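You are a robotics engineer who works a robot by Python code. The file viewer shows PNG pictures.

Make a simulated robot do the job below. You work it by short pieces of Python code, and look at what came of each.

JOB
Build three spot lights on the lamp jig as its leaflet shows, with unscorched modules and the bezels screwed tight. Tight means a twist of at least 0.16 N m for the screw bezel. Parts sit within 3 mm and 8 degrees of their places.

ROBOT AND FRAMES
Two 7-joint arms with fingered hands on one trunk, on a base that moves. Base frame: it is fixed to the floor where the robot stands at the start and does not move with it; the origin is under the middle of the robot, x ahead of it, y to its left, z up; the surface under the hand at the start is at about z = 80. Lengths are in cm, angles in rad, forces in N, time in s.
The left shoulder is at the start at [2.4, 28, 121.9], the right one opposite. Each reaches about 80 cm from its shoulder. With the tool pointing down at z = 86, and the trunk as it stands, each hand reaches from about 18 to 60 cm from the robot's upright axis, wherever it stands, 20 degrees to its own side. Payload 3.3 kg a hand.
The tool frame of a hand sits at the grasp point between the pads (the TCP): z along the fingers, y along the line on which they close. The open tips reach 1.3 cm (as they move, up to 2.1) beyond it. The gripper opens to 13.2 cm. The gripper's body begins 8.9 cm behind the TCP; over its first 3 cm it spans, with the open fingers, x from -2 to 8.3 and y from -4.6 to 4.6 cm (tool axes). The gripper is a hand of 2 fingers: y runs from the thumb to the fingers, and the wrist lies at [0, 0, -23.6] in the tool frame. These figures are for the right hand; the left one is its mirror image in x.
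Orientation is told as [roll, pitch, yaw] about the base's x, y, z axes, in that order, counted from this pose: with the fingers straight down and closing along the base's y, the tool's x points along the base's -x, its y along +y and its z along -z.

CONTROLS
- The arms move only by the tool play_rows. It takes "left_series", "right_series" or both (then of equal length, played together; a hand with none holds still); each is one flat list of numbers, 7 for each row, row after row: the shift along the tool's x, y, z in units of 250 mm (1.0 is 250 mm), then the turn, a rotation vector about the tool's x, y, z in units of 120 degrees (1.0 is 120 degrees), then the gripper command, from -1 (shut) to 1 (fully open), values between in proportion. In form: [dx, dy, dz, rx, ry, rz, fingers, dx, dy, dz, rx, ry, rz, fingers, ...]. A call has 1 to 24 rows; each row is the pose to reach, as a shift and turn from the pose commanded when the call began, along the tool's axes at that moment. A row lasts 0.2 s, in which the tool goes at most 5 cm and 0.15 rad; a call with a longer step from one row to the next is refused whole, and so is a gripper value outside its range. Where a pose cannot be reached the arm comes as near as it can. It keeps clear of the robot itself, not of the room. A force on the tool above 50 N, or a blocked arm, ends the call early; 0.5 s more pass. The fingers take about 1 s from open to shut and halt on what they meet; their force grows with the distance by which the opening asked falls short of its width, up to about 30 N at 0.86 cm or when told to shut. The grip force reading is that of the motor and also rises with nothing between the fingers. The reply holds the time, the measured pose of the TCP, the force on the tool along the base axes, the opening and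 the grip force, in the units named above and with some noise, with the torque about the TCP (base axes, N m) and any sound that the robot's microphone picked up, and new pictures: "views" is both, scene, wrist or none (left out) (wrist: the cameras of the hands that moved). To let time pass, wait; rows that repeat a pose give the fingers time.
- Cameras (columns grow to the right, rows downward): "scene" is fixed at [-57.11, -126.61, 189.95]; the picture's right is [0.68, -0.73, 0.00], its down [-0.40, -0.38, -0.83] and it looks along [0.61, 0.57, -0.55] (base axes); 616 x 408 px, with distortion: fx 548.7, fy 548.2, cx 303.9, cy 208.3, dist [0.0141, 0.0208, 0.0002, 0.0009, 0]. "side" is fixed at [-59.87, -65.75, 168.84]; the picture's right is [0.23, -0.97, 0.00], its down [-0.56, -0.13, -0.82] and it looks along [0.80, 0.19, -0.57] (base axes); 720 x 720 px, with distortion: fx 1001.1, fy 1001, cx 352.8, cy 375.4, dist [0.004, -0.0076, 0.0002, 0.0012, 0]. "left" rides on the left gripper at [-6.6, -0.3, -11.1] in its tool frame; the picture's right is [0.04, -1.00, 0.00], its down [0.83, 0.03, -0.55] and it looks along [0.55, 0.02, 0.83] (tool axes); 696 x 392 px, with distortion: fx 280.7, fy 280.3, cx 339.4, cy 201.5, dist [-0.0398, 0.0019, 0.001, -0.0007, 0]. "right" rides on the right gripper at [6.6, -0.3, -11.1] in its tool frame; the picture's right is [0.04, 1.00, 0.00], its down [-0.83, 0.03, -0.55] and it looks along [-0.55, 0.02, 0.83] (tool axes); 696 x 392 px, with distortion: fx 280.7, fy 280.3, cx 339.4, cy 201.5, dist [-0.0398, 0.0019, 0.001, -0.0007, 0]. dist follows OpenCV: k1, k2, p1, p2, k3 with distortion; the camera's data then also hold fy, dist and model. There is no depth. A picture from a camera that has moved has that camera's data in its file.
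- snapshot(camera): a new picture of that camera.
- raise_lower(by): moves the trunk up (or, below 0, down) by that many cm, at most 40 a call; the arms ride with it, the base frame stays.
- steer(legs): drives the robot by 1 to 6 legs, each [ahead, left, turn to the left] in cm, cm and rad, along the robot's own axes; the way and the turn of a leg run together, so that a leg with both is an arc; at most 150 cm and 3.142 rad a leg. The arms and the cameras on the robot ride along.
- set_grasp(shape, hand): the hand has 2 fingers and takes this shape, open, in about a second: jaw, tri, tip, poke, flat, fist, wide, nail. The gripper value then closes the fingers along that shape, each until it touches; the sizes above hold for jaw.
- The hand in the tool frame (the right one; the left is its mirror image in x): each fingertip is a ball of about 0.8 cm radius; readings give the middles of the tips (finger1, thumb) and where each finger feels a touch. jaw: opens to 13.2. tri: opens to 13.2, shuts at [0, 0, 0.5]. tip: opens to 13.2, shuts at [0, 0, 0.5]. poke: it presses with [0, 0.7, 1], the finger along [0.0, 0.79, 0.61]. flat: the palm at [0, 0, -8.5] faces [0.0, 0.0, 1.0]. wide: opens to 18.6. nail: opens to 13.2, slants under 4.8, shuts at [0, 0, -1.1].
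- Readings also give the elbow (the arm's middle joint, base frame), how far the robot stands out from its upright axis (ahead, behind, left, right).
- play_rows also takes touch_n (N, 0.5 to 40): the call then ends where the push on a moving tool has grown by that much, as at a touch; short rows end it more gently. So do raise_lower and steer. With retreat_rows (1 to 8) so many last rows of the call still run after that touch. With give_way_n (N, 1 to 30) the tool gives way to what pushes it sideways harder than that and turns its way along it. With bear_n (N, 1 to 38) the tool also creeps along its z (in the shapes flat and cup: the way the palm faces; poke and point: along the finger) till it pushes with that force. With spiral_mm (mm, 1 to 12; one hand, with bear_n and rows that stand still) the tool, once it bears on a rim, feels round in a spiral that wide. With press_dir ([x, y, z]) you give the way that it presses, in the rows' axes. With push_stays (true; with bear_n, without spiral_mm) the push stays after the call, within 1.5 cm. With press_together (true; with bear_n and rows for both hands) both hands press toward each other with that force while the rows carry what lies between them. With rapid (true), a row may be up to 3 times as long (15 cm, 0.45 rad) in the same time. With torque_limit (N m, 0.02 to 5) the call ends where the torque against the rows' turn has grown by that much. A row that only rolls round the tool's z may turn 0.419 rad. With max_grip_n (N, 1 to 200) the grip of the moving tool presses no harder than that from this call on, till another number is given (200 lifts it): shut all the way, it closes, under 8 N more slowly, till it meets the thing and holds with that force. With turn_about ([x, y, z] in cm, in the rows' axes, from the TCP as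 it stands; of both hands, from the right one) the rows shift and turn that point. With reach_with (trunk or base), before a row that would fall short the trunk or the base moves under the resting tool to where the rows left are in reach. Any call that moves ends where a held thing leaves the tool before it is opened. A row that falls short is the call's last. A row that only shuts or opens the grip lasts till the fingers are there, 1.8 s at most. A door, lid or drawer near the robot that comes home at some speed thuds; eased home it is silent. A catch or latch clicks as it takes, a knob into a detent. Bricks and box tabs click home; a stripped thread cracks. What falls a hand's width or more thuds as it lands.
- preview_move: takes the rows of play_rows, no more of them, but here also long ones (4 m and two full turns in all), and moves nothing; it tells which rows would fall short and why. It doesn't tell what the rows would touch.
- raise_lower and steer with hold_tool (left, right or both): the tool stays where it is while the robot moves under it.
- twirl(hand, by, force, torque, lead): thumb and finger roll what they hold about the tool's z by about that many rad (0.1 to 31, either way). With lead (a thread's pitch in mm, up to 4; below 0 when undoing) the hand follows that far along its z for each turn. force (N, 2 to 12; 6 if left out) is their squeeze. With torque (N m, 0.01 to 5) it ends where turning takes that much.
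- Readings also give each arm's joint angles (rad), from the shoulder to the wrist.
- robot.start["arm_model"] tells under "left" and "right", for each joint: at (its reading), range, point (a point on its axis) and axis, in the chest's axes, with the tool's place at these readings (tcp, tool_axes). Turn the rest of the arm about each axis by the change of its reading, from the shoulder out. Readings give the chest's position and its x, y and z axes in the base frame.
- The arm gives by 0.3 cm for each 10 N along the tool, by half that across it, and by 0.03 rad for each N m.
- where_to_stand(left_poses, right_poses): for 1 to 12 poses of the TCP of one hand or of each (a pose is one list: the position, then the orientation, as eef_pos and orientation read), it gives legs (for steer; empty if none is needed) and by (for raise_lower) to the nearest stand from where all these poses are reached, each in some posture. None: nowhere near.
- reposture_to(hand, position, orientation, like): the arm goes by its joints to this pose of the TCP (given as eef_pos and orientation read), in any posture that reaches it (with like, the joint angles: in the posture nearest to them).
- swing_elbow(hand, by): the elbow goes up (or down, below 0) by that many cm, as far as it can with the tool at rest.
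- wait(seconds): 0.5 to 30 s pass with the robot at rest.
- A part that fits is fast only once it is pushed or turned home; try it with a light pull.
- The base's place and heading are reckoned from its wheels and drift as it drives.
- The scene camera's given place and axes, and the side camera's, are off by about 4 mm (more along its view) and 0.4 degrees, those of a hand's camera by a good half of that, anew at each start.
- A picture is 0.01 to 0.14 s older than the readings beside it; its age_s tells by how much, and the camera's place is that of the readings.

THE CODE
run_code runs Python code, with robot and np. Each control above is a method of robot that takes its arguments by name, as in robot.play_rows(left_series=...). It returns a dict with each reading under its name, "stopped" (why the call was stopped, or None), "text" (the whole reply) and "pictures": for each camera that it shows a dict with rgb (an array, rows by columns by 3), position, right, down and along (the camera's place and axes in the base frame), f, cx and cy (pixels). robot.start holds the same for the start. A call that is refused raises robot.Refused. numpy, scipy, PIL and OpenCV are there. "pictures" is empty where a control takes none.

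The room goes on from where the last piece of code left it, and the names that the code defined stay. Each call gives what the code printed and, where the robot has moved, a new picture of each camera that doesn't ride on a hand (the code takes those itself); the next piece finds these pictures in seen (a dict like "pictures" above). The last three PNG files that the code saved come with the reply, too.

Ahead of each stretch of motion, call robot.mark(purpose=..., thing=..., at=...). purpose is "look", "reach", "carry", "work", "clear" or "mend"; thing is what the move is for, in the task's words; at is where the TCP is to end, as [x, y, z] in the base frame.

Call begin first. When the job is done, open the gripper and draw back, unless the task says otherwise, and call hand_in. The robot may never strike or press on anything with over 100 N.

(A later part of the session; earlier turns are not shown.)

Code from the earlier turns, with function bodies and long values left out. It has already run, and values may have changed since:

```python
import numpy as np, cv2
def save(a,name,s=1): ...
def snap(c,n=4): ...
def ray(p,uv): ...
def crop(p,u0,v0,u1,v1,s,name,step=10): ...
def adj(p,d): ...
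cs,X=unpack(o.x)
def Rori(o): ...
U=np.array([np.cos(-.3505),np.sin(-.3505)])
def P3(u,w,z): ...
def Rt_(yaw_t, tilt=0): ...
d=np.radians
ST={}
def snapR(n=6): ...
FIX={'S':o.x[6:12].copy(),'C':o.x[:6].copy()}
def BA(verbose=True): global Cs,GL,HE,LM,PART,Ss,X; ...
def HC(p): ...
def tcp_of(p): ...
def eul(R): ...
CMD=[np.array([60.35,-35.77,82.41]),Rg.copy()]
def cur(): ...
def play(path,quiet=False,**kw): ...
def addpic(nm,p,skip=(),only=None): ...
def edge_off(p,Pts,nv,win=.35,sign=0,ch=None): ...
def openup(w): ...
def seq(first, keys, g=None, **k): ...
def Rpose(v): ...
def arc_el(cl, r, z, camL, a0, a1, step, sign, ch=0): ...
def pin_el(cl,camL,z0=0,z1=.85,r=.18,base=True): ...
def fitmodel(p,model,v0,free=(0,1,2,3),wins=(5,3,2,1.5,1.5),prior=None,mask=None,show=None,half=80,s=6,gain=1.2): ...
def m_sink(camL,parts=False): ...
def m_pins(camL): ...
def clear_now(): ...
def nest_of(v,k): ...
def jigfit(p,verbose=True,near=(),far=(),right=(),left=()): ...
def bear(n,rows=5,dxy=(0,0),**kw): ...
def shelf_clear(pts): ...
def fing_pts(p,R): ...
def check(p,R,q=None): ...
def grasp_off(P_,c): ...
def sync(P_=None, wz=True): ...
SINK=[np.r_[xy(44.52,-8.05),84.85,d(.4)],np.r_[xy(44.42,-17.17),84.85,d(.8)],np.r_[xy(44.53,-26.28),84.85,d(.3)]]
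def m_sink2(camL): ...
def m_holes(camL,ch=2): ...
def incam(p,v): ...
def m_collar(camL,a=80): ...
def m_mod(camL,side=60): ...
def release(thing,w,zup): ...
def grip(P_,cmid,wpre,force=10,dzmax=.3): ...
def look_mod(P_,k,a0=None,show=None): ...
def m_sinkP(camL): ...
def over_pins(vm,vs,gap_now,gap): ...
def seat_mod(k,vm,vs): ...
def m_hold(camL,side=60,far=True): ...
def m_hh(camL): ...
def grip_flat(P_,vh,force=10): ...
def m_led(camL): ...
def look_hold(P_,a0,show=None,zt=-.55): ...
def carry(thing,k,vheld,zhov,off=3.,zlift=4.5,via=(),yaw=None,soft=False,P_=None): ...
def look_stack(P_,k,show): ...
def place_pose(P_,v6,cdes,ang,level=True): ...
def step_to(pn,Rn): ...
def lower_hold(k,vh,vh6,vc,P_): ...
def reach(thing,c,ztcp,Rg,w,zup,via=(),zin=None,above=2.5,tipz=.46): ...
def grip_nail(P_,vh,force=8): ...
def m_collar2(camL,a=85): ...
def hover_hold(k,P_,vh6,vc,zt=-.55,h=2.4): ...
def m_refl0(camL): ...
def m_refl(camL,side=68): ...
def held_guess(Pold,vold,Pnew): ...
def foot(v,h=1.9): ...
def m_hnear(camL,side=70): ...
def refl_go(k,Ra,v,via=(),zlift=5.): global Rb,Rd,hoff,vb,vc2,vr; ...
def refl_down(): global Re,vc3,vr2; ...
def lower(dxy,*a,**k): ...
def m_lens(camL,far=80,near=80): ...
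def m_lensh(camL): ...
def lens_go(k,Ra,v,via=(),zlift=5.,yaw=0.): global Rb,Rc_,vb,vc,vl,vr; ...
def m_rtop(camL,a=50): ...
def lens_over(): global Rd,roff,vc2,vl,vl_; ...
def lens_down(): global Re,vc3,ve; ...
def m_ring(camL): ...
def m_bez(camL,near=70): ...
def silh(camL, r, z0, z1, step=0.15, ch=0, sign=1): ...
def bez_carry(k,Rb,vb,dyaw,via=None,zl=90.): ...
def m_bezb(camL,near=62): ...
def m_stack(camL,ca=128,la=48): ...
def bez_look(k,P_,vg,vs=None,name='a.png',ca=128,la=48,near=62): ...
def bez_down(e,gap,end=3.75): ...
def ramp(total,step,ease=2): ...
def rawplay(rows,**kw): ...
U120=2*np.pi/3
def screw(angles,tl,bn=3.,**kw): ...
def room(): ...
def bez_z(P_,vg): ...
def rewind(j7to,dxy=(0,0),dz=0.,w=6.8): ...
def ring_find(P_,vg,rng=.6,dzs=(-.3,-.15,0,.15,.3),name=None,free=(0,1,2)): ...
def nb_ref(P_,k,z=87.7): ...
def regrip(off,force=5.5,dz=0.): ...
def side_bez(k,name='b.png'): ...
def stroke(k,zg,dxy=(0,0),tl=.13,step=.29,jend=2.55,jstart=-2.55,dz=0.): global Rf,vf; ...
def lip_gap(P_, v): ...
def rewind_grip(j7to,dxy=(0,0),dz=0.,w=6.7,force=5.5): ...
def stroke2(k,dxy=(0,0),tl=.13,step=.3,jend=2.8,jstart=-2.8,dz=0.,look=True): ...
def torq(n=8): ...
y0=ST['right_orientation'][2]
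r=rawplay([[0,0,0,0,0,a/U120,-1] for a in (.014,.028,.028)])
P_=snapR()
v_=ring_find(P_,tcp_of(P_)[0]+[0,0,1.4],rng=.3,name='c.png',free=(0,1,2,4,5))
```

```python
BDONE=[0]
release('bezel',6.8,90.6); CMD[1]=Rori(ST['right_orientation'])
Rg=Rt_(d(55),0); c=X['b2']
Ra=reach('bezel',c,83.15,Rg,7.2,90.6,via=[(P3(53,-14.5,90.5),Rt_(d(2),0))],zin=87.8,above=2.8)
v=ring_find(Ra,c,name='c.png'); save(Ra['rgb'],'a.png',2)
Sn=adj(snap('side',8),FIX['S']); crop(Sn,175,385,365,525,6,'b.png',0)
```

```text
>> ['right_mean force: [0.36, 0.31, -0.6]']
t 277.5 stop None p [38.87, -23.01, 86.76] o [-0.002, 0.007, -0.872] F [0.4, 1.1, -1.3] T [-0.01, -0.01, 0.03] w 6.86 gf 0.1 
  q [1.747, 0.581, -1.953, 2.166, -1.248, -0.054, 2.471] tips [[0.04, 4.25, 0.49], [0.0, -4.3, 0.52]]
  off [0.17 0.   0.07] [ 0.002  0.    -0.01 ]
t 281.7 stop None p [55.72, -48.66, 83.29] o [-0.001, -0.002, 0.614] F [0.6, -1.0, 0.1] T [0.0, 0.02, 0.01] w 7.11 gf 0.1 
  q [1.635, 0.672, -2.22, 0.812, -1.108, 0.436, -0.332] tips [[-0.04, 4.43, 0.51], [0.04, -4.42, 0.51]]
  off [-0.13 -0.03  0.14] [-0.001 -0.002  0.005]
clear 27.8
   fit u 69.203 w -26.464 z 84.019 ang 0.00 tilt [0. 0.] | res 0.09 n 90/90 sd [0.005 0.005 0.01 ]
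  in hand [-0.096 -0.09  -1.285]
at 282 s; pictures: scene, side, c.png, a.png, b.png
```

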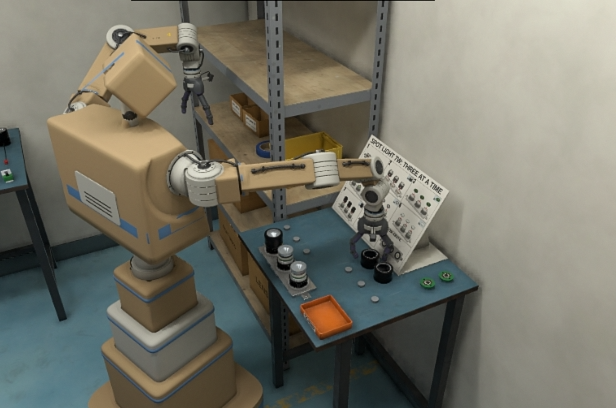

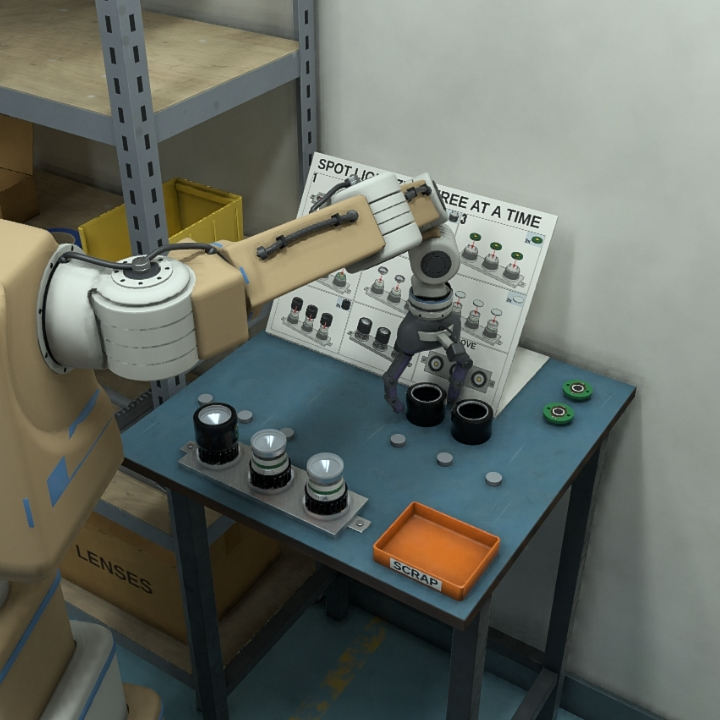

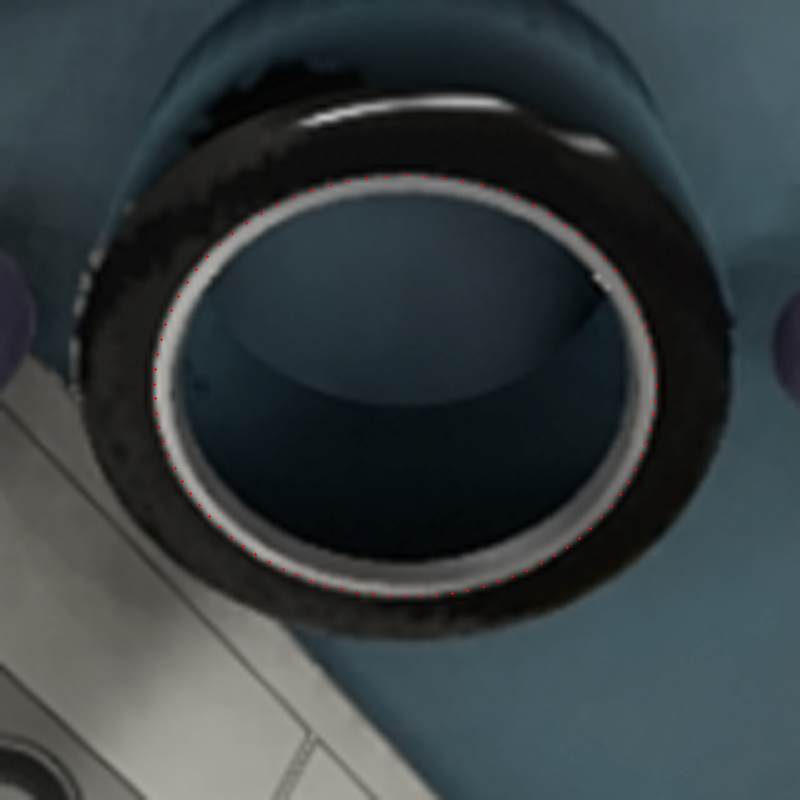

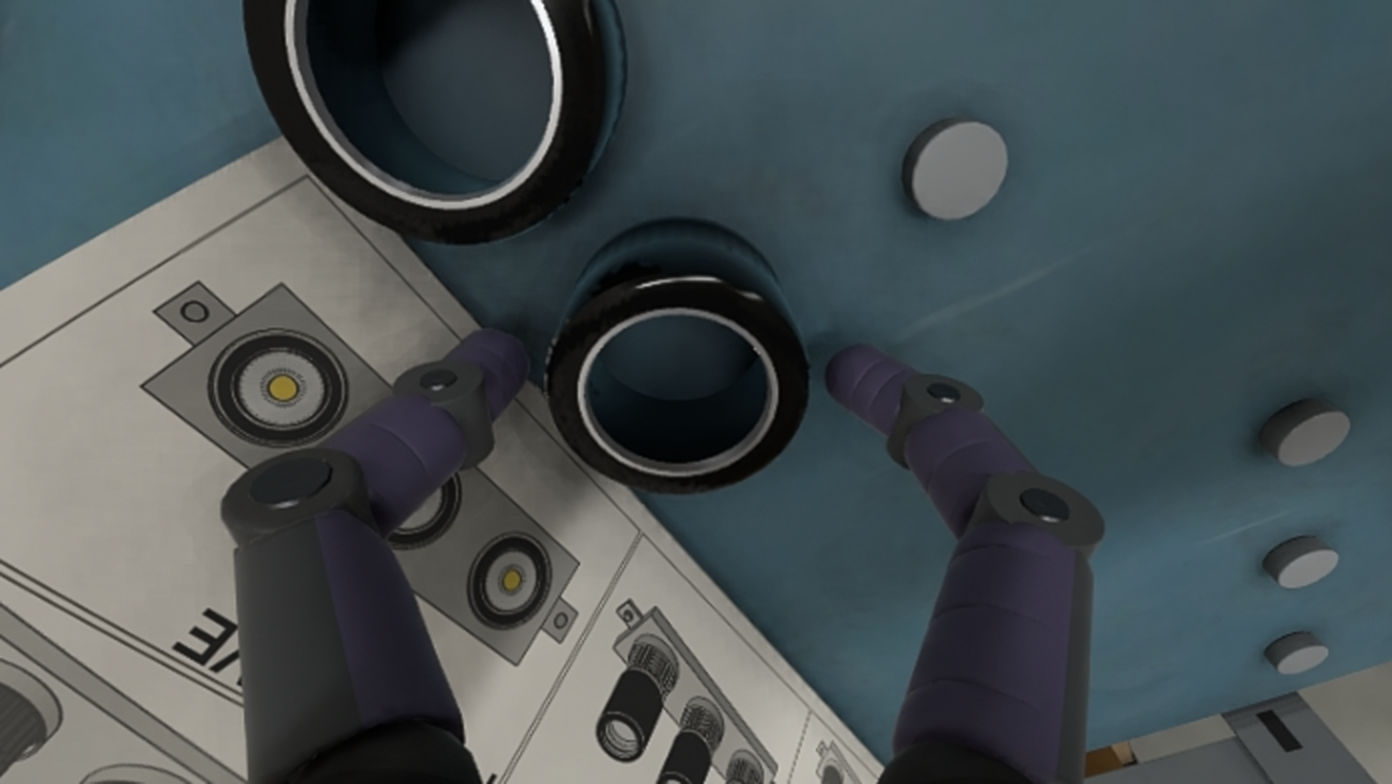

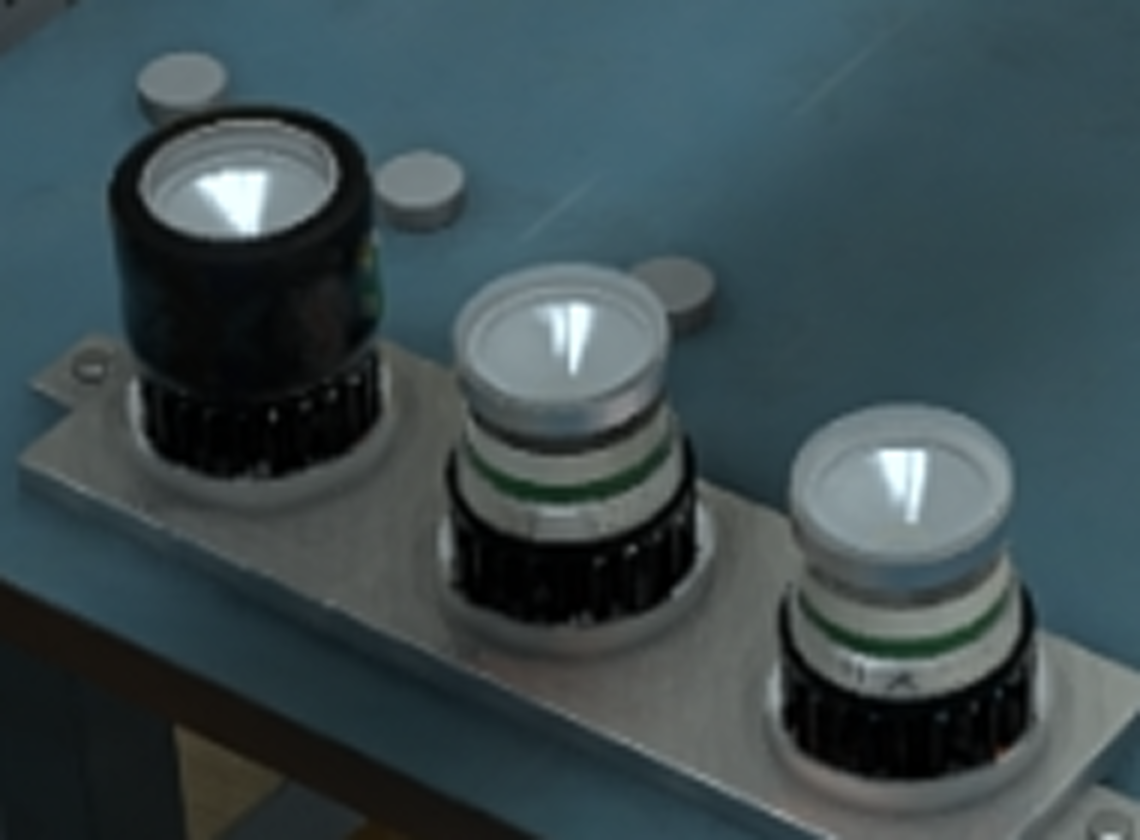

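```python
SINK0=[s.copy() for s in SINK]
for k in (1,2): SINK[k][:2]+=-.12*U[:2]
Rb=grip(Ra,v[:3]-[0,0,1.3],6.6,force=8); assert 5.1<ST['right_grip_width']<5.6
vb=ring_find(Rb,v,rng=.3)
Rc_=bez_carry(1,Rb,vb,d(80),via=.55,zl=87.5)
vt,vq,vc=bez_look(1,Rc_,held_guess(Rb,vb,Rc_))
```

```text
grasp offset (tool) [-0.1  -0.09  0.01]
  >> ['right_touch: [[0.02, 2.96, 0.5], [-0.02, -2.86, 0.48]]']
t 283.2 stop None p [55.96, -48.62, 83.13] o [0.003, -0.002, 0.614] F [-0.3, 0.5, 0.3] T [0.01, 0.01, 0.02] w 5.28 gf 8.0 
  q [1.63, 0.661, -2.227, 0.791, -1.108, 0.452, -0.337] tips [[0.03, 3.47, 0.56], [0.05, -3.54, 0.51]]
  off [-0.02  0.03 -0.  ] [ 0.003 -0.002  0.005]
   fit u 69.271 w -26.447 z 84.151 ang 0.00 tilt [0. 0.] | res 0.11 n 90/90 sd [0.006 0.005 0.011]
  in hand [ 0.021 -0.094 -1.345]
rows 17 clear of other stacks 3.5
  >> ['right_touch: [[-0.03, 2.96, 0.52], [-0.02, -2.85, 0.43]]']
t 287.8 stop None p [35.67, -31.39, 91.16] o [0.002, 0.003, 2.005] F [-0.5, 0.3, 0.0] T [-0.02, -0.02, -0.02] w 5.27 gf 8.3 
  q [2.021, 0.902, -2.08, 2.416, -1.271, 0.049, -0.504] tips [[0.03, 3.47, 0.56], [0.05, -3.54, 0.51]]
  off [ 0.05 -0.03 -0.26] [ 0.002  0.003 -0.001]
   fit u 44.204 w -17.097 z 92.197 ang 79.81 tilt [-0.2 -0.1] | res 0.10 n 90/90 sd [0.004 0.006 0.01 ]
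   fit u 44.171 w -17.031 z 92.197 ang 0.00 tilt [0. 0.] | res 0.25 n 25/42 sd [0.01  0.006]
   fit u 44.235 w -17.004 z 84.724 ang 0.00 tilt [0. 0.] | res 0.19 n 77/91 sd [0.007 0.008 0.018]
top - sink [-0.061 -0.076  7.473] bottom - sink [-0.069 -0.003] in hand [ 0.025 -0.107 -1.323]
at 288 s; pictures: scene, side, a.png
```

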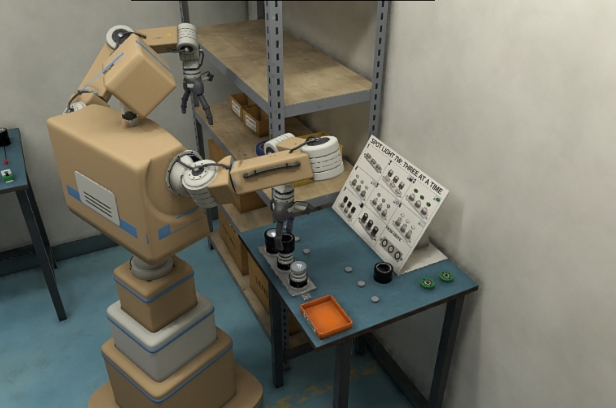

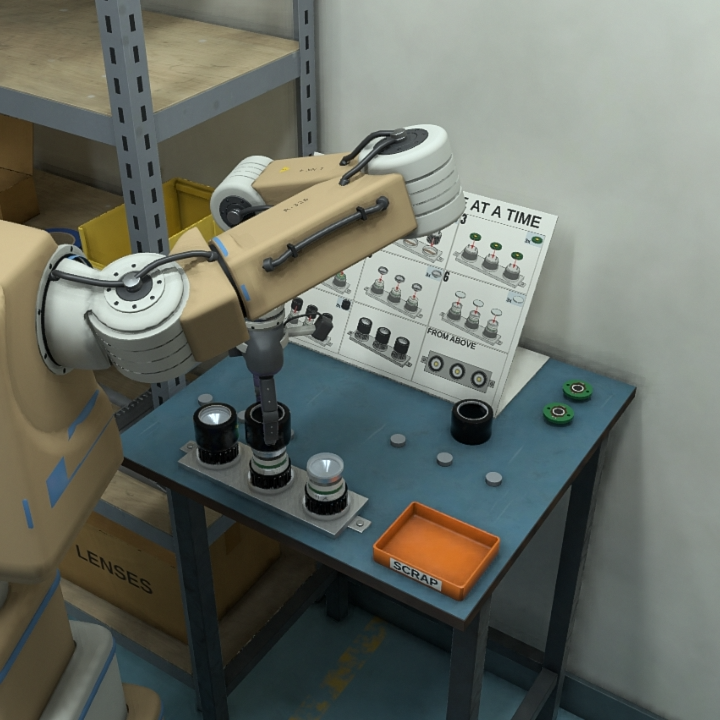

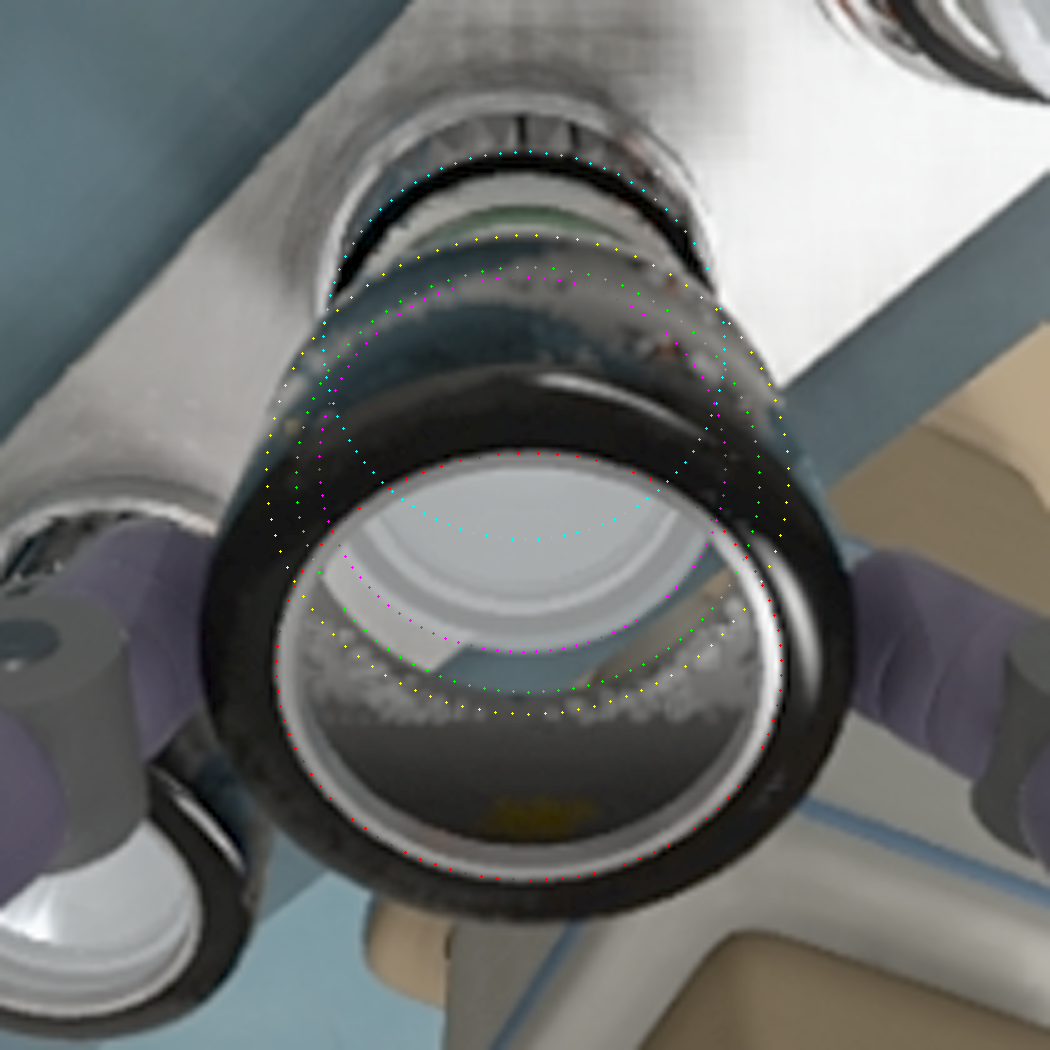

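```python
r=bez_down(((vq-vc)[:2]*2+(vt-vc)[:2])/3,vt[2]-vc[2]-7.02)
Rd=snapR(); vt2=ring_find(Rd,held_guess(Rc_,vt,Rd),rng=.3,name='c.png',free=(0,1,2,4,5)); lip_gap(Rd,vt2); print('top over sink',vt2[2]-vc[2])
Sn=adj(snap('side',8),FIX['S']); crop(Sn,175,385,365,525,6,'b.png',0)
```

```text
>> ['right_touch: [[0.01, 2.81, 0.54], [0.01, -2.92, 0.49]]', "stopped in row 18 (right hand): the force on the tool changed by as much as was asked; the commanded pose now lies on the row's line, as far along as the tool got"]
t 291.9 stop stopped in row 18 (right hand): the force on the tool changed by as much as was asked; the commanded pose now lies on the row's line, as far along as the tool got p [35.73, -31.3, 87.7] o [0.0, 0.005, 2.005] F [0.6, 0.9, 0.7] T [-0.02, 0.02, -0.04] w 5.27 gf 8.0 
  q [1.906, 0.881, -2.136, 2.365, -1.208, -0.089, -0.546] tips [[0.03, 3.47, 0.56], [0.01, -3.52, 0.44]]
  off [0. 0. 0.] [ 0. -0.  0.]
   fit u 44.275 w -17.010 z 88.551 ang 0.00 tilt [0.4 0.1] | res 0.10 n 90/90 sd [0.005 0.008 0.016 0.004 0.004]
  in hand [-0.016 -0.131 -1.295]
  edges [(np.float64(-1.67), np.float32(-1.01)), (np.float64(-1.32), np.float32(0.26)), (np.float64(-1.065), np.float32(0.14)), (np.float64(-0.89), np.float32(-3.4)), (np.float64(-0.645), np.float32(3.09)), (np.float64(-0.505), np.float32(-0.31)), (np.float64(-0.29), np.float32(0.68)), (np.float64(-0.135), np.float32(-3.23)), (np.float64(0.03), np.float32(0.2))]
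top over sink 3.827257290150726
at 292 s; pictures: scene, side, c.png, b.png
```

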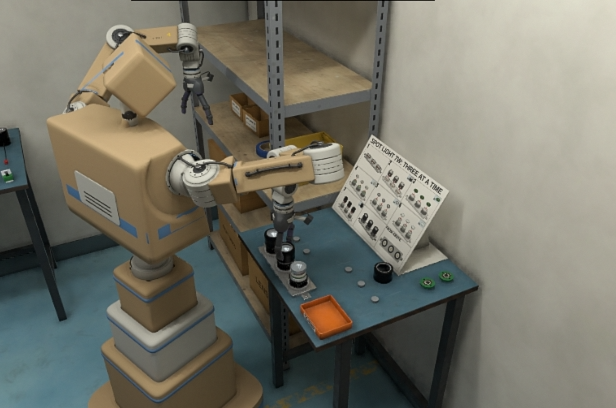

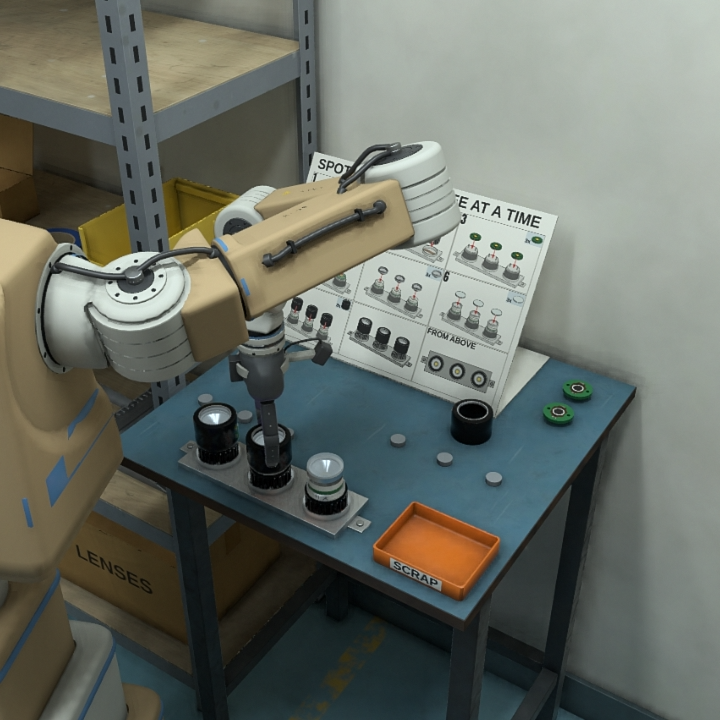

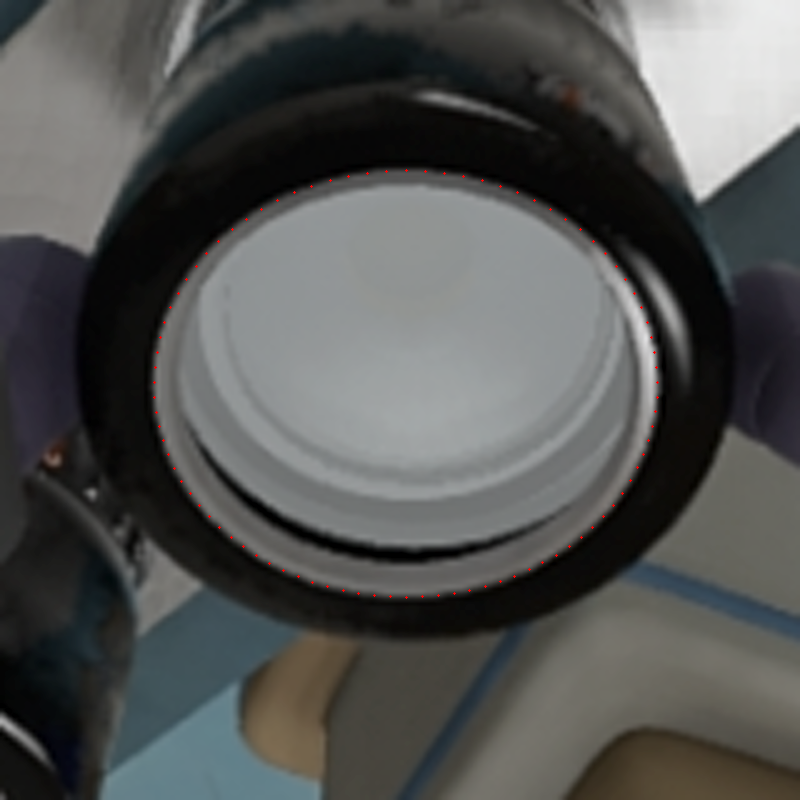

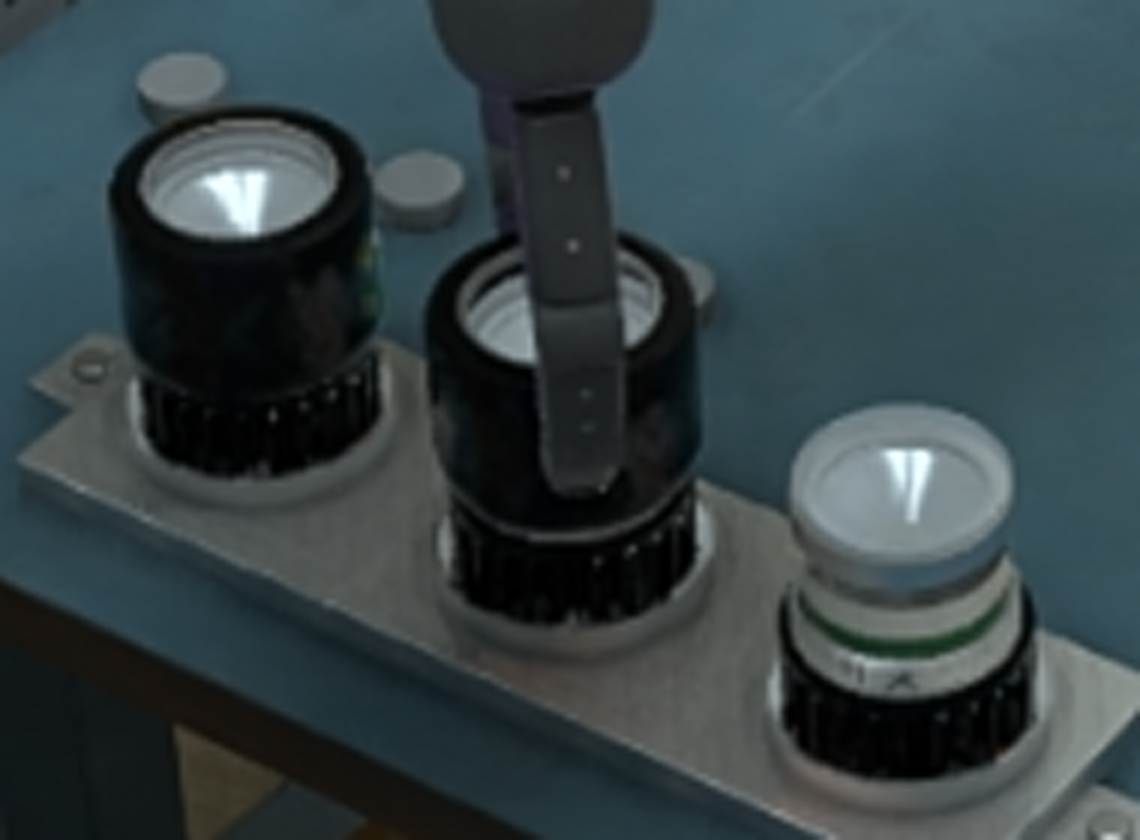

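```python
H_=HC(Ra); tp,tR=tcp_of(Ra)
for nm,uv in dict(th_cap=(219,190),th_out=(197,190),f_cap=(470,196),f_out=(492,199),th_cap2=(145,241),th_out2=(111,252)).items():
    dr=tR.T@ray(H_,[uv])[0]; o=tR.T@(H_['position']-tp); print(nm,(o+dr*(1.05-o[0])/dr[0]).round(2))
p0,_=cur(); robot.mark(purpose='work',thing='bezel',at=[float(p0[0]),float(p0[1]),float(p0[2]-.3)])
j0=ST['right_joint angles'][6]; y0=ST['right_orientation'][2]; z0=ST['right_eef_pos'][2]
a=ramp(2.75-j0,.29); r=screw(a,.13); TOT=[a[-1]]; assert not r['stopped']
P_=snapR(); v_=ring_find(P_,tcp_of(P_)[0]+[0,0,.9],rng=.3,name='c.png',free=(0,1,2,4,5)); lip_gap(P_,v_); side_bez(1); print(TOT)
```

```text
th_cap [ 1.05 -4.59 -2.18]
th_out [ 1.05 -5.39 -2.23]
f_cap [ 1.05  4.96 -1.99]
f_out [ 1.05  5.77 -2.15]
th_cap2 [ 1.05 -5.71 -5.08]
th_out2 [ 1.05 -6.39 -5.57]
  >> ['right_touch: [[-0.04, 2.87, 0.52], [0.02, -2.87, 0.5]]', "right joints allow a turn about the tool's z of: [0.175, -5.585]"]
t 294.9 stop None p [35.84, -31.46, 87.61] o [0.006, -0.005, -1.291] F [1.8, -1.6, 2.1] T [-0.02, -0.08, 0.04] w 5.25 gf 7.7 
  q [1.778, 0.927, -1.958, 2.367, -1.325, -0.103, 2.745] tips [[0.03, 3.47, 0.56], [-0.01, -3.54, 0.53]]
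   fit u 44.240 w -17.155 z 88.507 ang 0.00 tilt [-0.7 -1.6] | res 0.09 n 90/90 sd [0.004 0.009 0.016 0.004 0.004]
  in hand [-0.013 -0.085 -1.321]
  edges [(np.float64(-1.48), np.float32(0.72)), (np.float64(-1.31), np.float32(-1.42)), (np.float64(-0.92), np.float32(0.74)), (np.float64(-0.8), np.float32(-0.19)), (np.float64(-0.705), np.float32(0.13)), (np.float64(-0.565), np.float32(-2.1)), (np.float64(-0.255), np.float32(4.18)), (np.float64(-0.095), np.float32(-5.71)), (np.float64(0.07), np.float32(0.2))]
[np.float64(3.2960000000000003)]
at 295 s; pictures: scene, side, c.png, b.png
```

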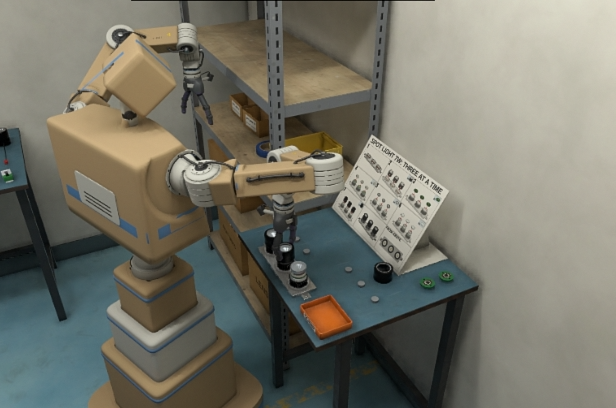

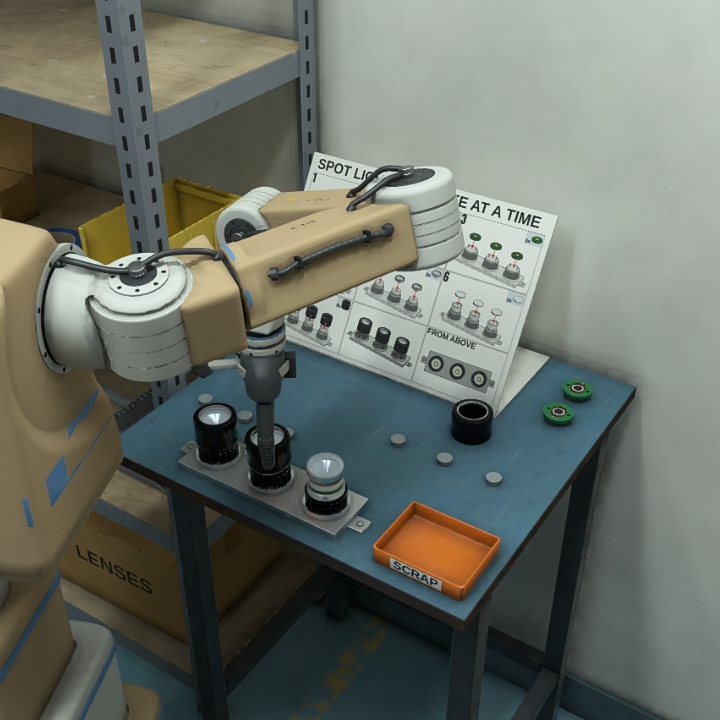

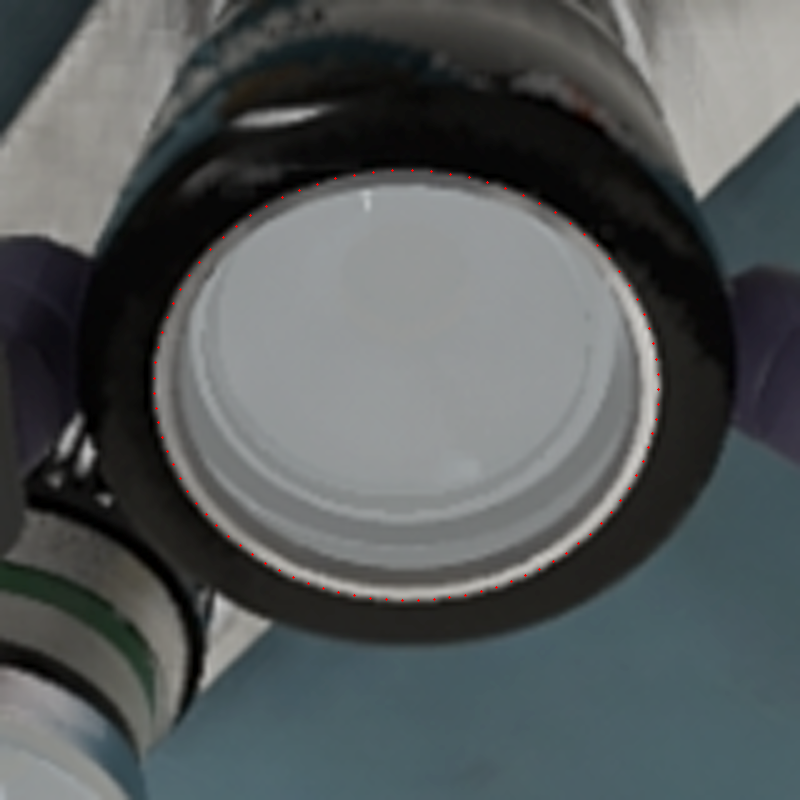

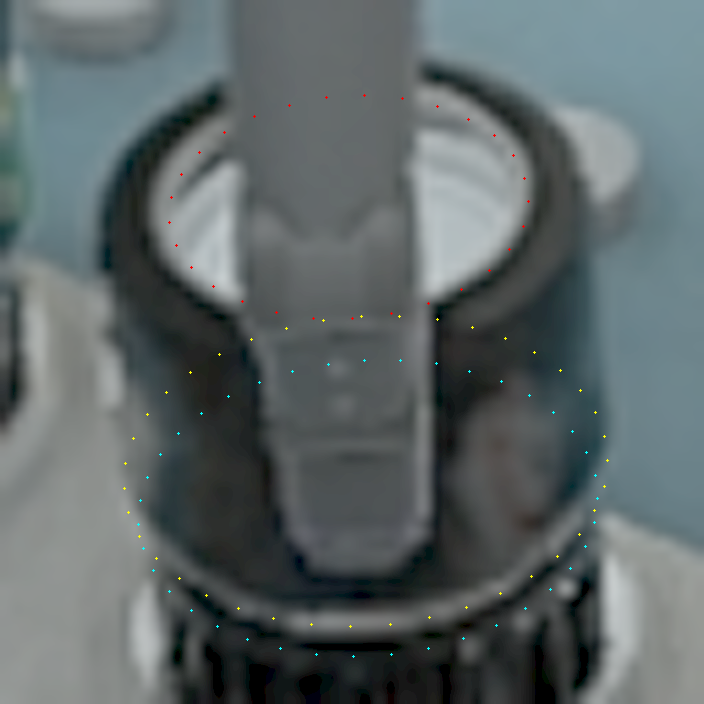

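```python
r=rewind(-2.75,dxy=(.09,-.08),dz=.2,w=6.7)
Rf=snapR(); vf=ring_find(Rf,np.r_[SINK[1][:2],88.45],name='a.png',free=(0,1,2,4,5)); lip_gap(Rf,vf); side_bez(1)
save(Rf['rgb'],'c.png',2)
```

```text
>> ["right joints allow a turn about the tool's z of: [5.76, -0.175]"]
t 299.4 stop None p [35.66, -31.5, 87.79] o [0.0, -0.005, -2.072] F [-0.2, -1.2, -0.4] T [-0.02, 0.01, 0.04] w 6.71 gf 0.1 
  q [1.874, 0.901, -2.084, 2.358, -1.246, -0.08, -2.761] tips [[-0.01, 4.21, 0.49], [0.05, -4.27, 0.48]]
   fit u 44.240 w -17.223 z 88.392 ang 0.00 tilt [-0.1  0.2] | res 0.09 n 90/90 sd [0.005 0.009 0.017 0.004 0.004]
  in hand [-0.028 -0.091 -1.035]
  edges [(np.float64(-1.545), np.float32(0.85)), (np.float64(-1.405), np.float32(-1.46)), (np.float64(-0.995), np.float32(0.82)), (np.float64(-0.87), np.float32(-0.6)), (np.float64(-0.65), np.float32(-1.68)), (np.float64(-0.45), np.float32(-0.14)), (np.float64(-0.31), np.float32(3.33)), (np.float64(-0.145), np.float32(-4.92)), (np.float64(0.02), np.float32(0.47))]
at 299 s; pictures: scene, side, a.png, b.png, c.png
```

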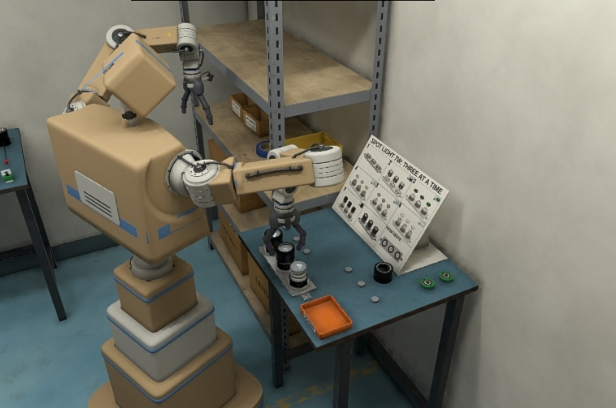

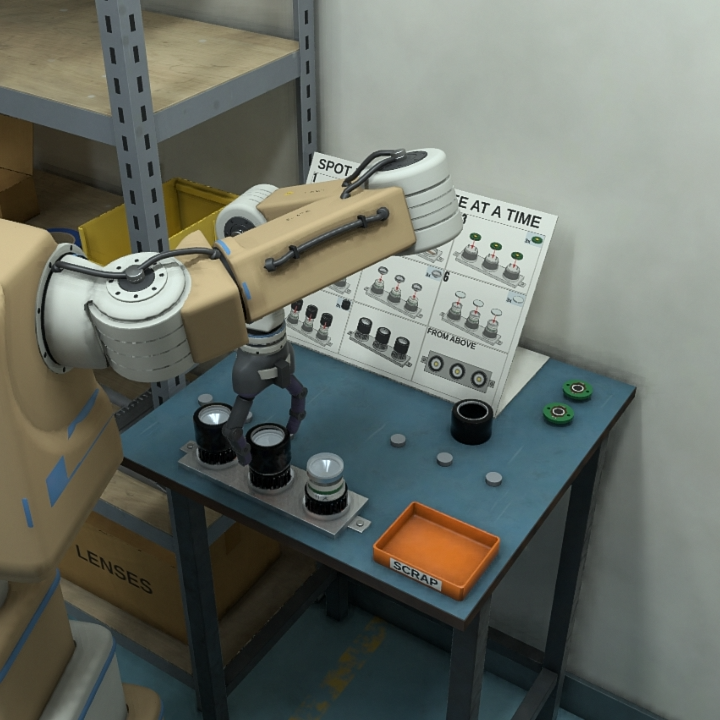

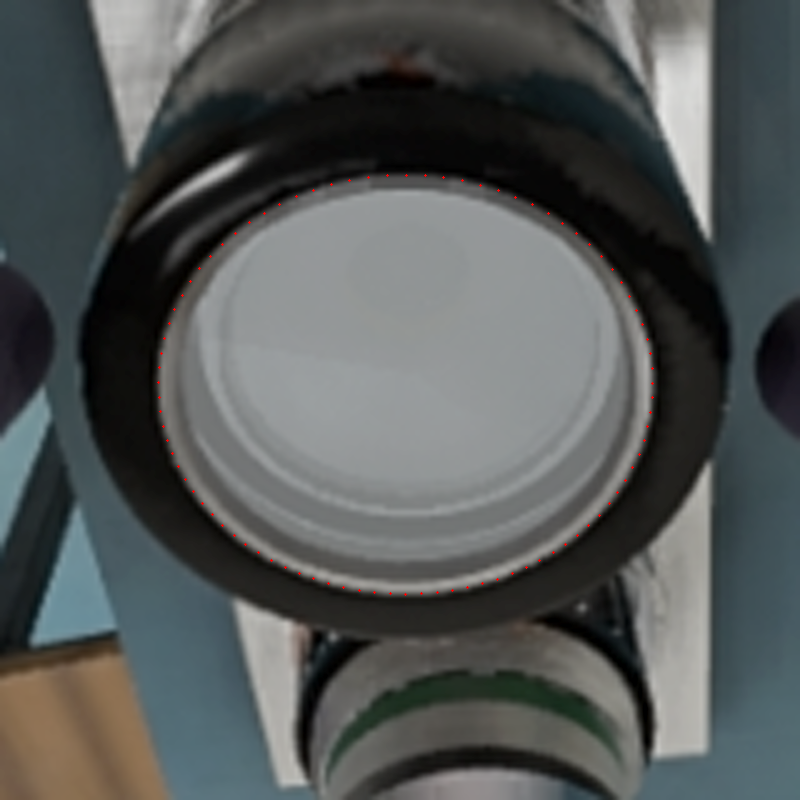

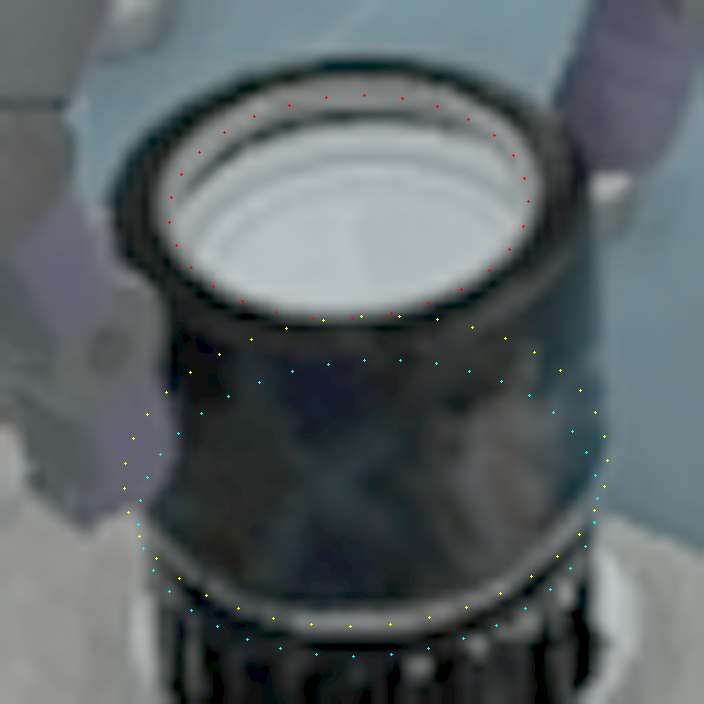

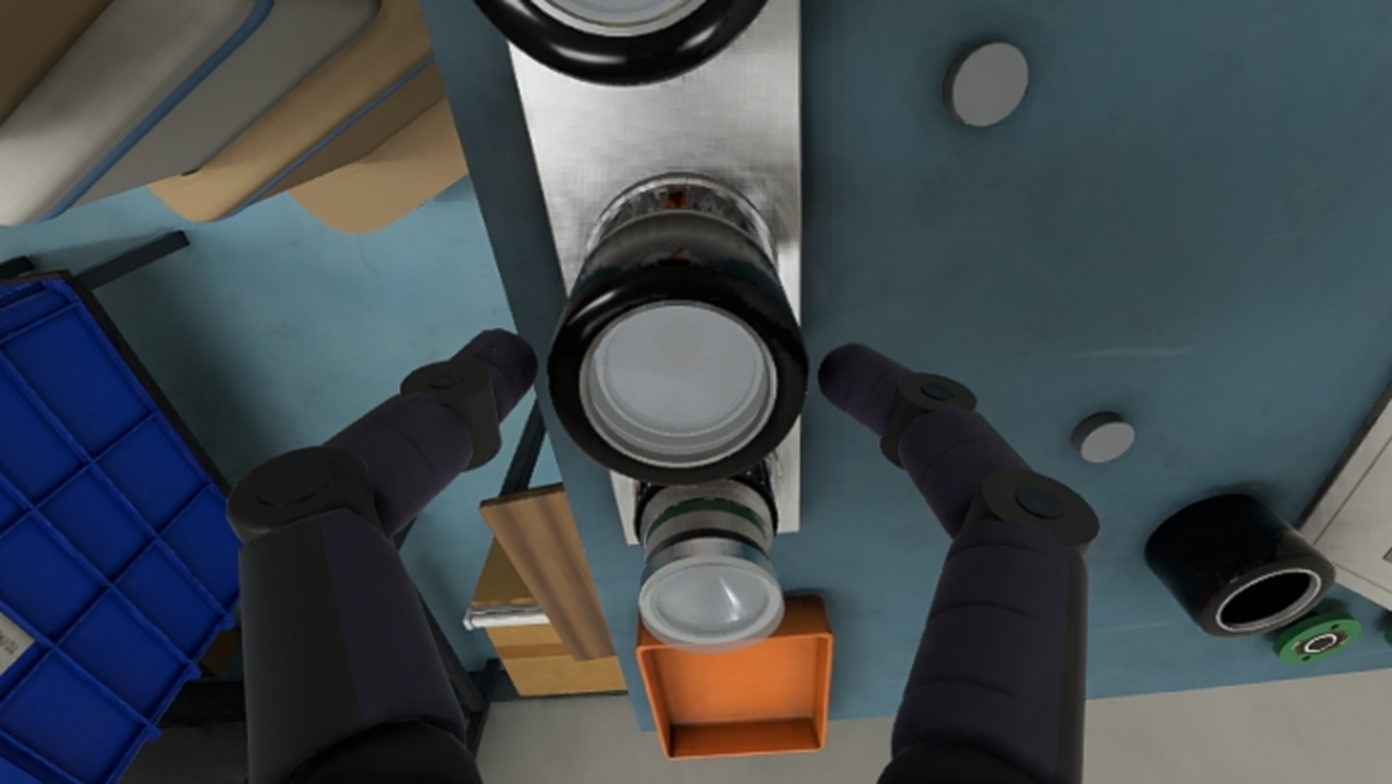

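```python
r=regrip(grasp_off(Rf,vf[:3]))
j0=ST['right_joint angles'][6]; a=ramp(2.75-j0,.31); r=screw(a,.13); TOT[0]+=a[-1]; assert not r['stopped']
P_=snapR(); v_=ring_find(P_,tcp_of(P_)[0]+[0,0,.6],rng=.3,free=(0,1,2,4,5)); lip_gap(P_,v_); side_bez(1,'a.png'); print(TOT)
def stroke3(k,total=None,dxy=(0,0),dz=0.,step=.31):
    r=rewind_grip(-2.75,dxy,dz); j0=ST['right_joint angles'][6]
    P_=snapR(); v_=ring_find(P_,tcp_of(P_)[0]+[0,0,.7],rng=.3,free=(0,1,2,4,5)); lip_gap(P_,v_); assert -1.7<grasp_off(P_,v_[:3])[2]<-.7
    a=ramp(2.75-j0 if total is None else total-TOT[0],step); r=screw(a,.13); TOT[0]+=a[-1] if not r['stopped'] else ST['right_joint angles'][6]-j0
    P_=snapR(); v_=ring_find(P_,tcp_of(P_)[0]+[0,0,.7],rng=.3,name='c.png',free=(0,1,2,4,5)); lip_gap(P_,v_); side_bez(k); print(TOT); return r
F=np.array(r['right_force'][:2]); r=stroke3(1,dxy=np.clip(F*.04,-.1,.1))
```

```text
>> ['right_touch: [[-0.01, 2.92, 0.49], [0.0, -2.84, 0.45]]', "right joints allow a turn about the tool's z of: [5.76, -0.175]"]
t 300.5 stop None p [35.68, -31.5, 87.75] o [-0.001, -0.005, -2.076] F [-0.9, 0.3, -0.4] T [-0.01, -0.03, -0.02] w 5.42 gf 5.4 
  q [1.873, 0.901, -2.084, 2.358, -1.246, -0.082, -2.758] tips [[-0.05, 3.49, 0.51], [-0.03, -3.61, 0.39]]
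  >> ['right_touch: [[0.01, 2.99, 0.55], [-0.06, -2.82, 0.4]]', "right joints allow a turn about the tool's z of: [0.175, -5.585]"]
t 304.8 stop None p [35.71, -31.45, 87.64] o [0.001, -0.005, -1.303] F [1.1, -0.8, 1.8] T [-0.03, -0.01, 0.04] w 5.43 gf 5.6 
  q [1.665, 0.948, -1.806, 2.356, -1.421, -0.101, 2.747] tips [[-0.11, 3.62, 0.42], [-0.06, -3.41, 0.39]]
   fit u 44.273 w -17.200 z 88.496 ang 0.00 tilt [ 0.4 -0.3] | res 0.08 n 90/90 sd [0.004 0.009 0.016 0.004 0.004]
  in hand [-0.04  -0.012 -1.224]
  edges [(np.float64(-1.67), np.float32(-0.3)), (np.float64(-1.44), np.float32(0.72)), (np.float64(-1.28), np.float32(-1.44)), (np.float64(-0.9), np.float32(0.61)), (np.float64(-0.63), np.float32(-2.17)), (np.float64(-0.31), np.float32(4.12)), (np.float64(-0.145), np.float32(-5.38)), (np.float64(0.02), np.float32(0.26))]
[np.float64(8.804)]
  >> ['right_touch: [[-0.04, 2.97, 0.5], [0.03, -2.79, 0.43]]', "right joints allow a turn about the tool's z of: [5.76, -0.175]"]
t 310.3 stop None p [35.69, -31.45, 87.4] o [0.0, -0.001, -2.086] F [1.7, -0.8, 0.3] T [-0.02, -0.1, 0.02] w 5.41 gf 5.5 
  q [1.878, 0.897, -2.096, 2.358, -1.236, -0.086, -2.747] tips [[-0.04, 3.4, 0.5], [0.04, -3.47, 0.54]]
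   fit u 44.312 w -17.237 z 88.343 ang 0.00 tilt [0.3 0.1] | res 0.10 n 90/90 sd [0.005 0.009 0.016 0.004 0.004]
  in hand [-0.097 -0.055 -1.314]
  edges [(np.float64(-1.665), np.float32(-0.46)), (np.float64(-1.435), np.float32(0.81)), (np.float64(-1.275), np.float32(-1.31)), (np.float64(-0.9), np.float32(1.04)), (np.float64(-0.79), np.float32(-0.61)), (np.float64(-0.635), np.float32(-1.93)), (np.float64(-0.305), np.float32(3.2)), (np.float64(-0.16), np.float32(-5.19)), (np.float64(0.005), np.float32(0.42))]
  >> ['right_touch: [[-0.01, 2.93, 0.48], [0.04, -2.82, 0.35]]', "right joints allow a turn about the tool's z of: [0.175, -5.585]"]
t 314.6 stop None p [35.66, -31.44, 87.26] o [0.002, -0.002, -1.304] F [1.8, -0.2, 2.4] T [0.0, -0.09, 0.03] w 5.45 gf 5.6 
  q [1.665, 0.948, -1.813, 2.353, -1.41, -0.103, 2.744] tips [[-0.04, 3.4, 0.5], [-0.1, -3.46, 0.4]]
   fit u 44.363 w -17.260 z 88.219 ang 0.00 tilt [ 0.  -0.1] | res 0.10 n 90/90 sd [0.004 0.009 0.016 0.004 0.004]
  in hand [-0.116 -0.033 -1.414]
  edges [(np.float64(-1.545), np.float32(-0.43)), (np.float64(-1.295), np.float32(0.62)), (np.float64(-1.14), np.float32(-1.41)), (np.float64(-0.755), np.float32(0.97)), (np.float64(-0.62), np.float32(-2.23)), (np.float64(-0.445), np.float32(-0.12)), (np.float64(-0.295), np.float32(4.19)), (np.float64(-0.14), np.float32(-6.62)), (np.float64(0.01), np.float32(0.36))]
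[np.float64(14.301)]
at 315 s; pictures: scene, side, a.png, c.png, b.png
```

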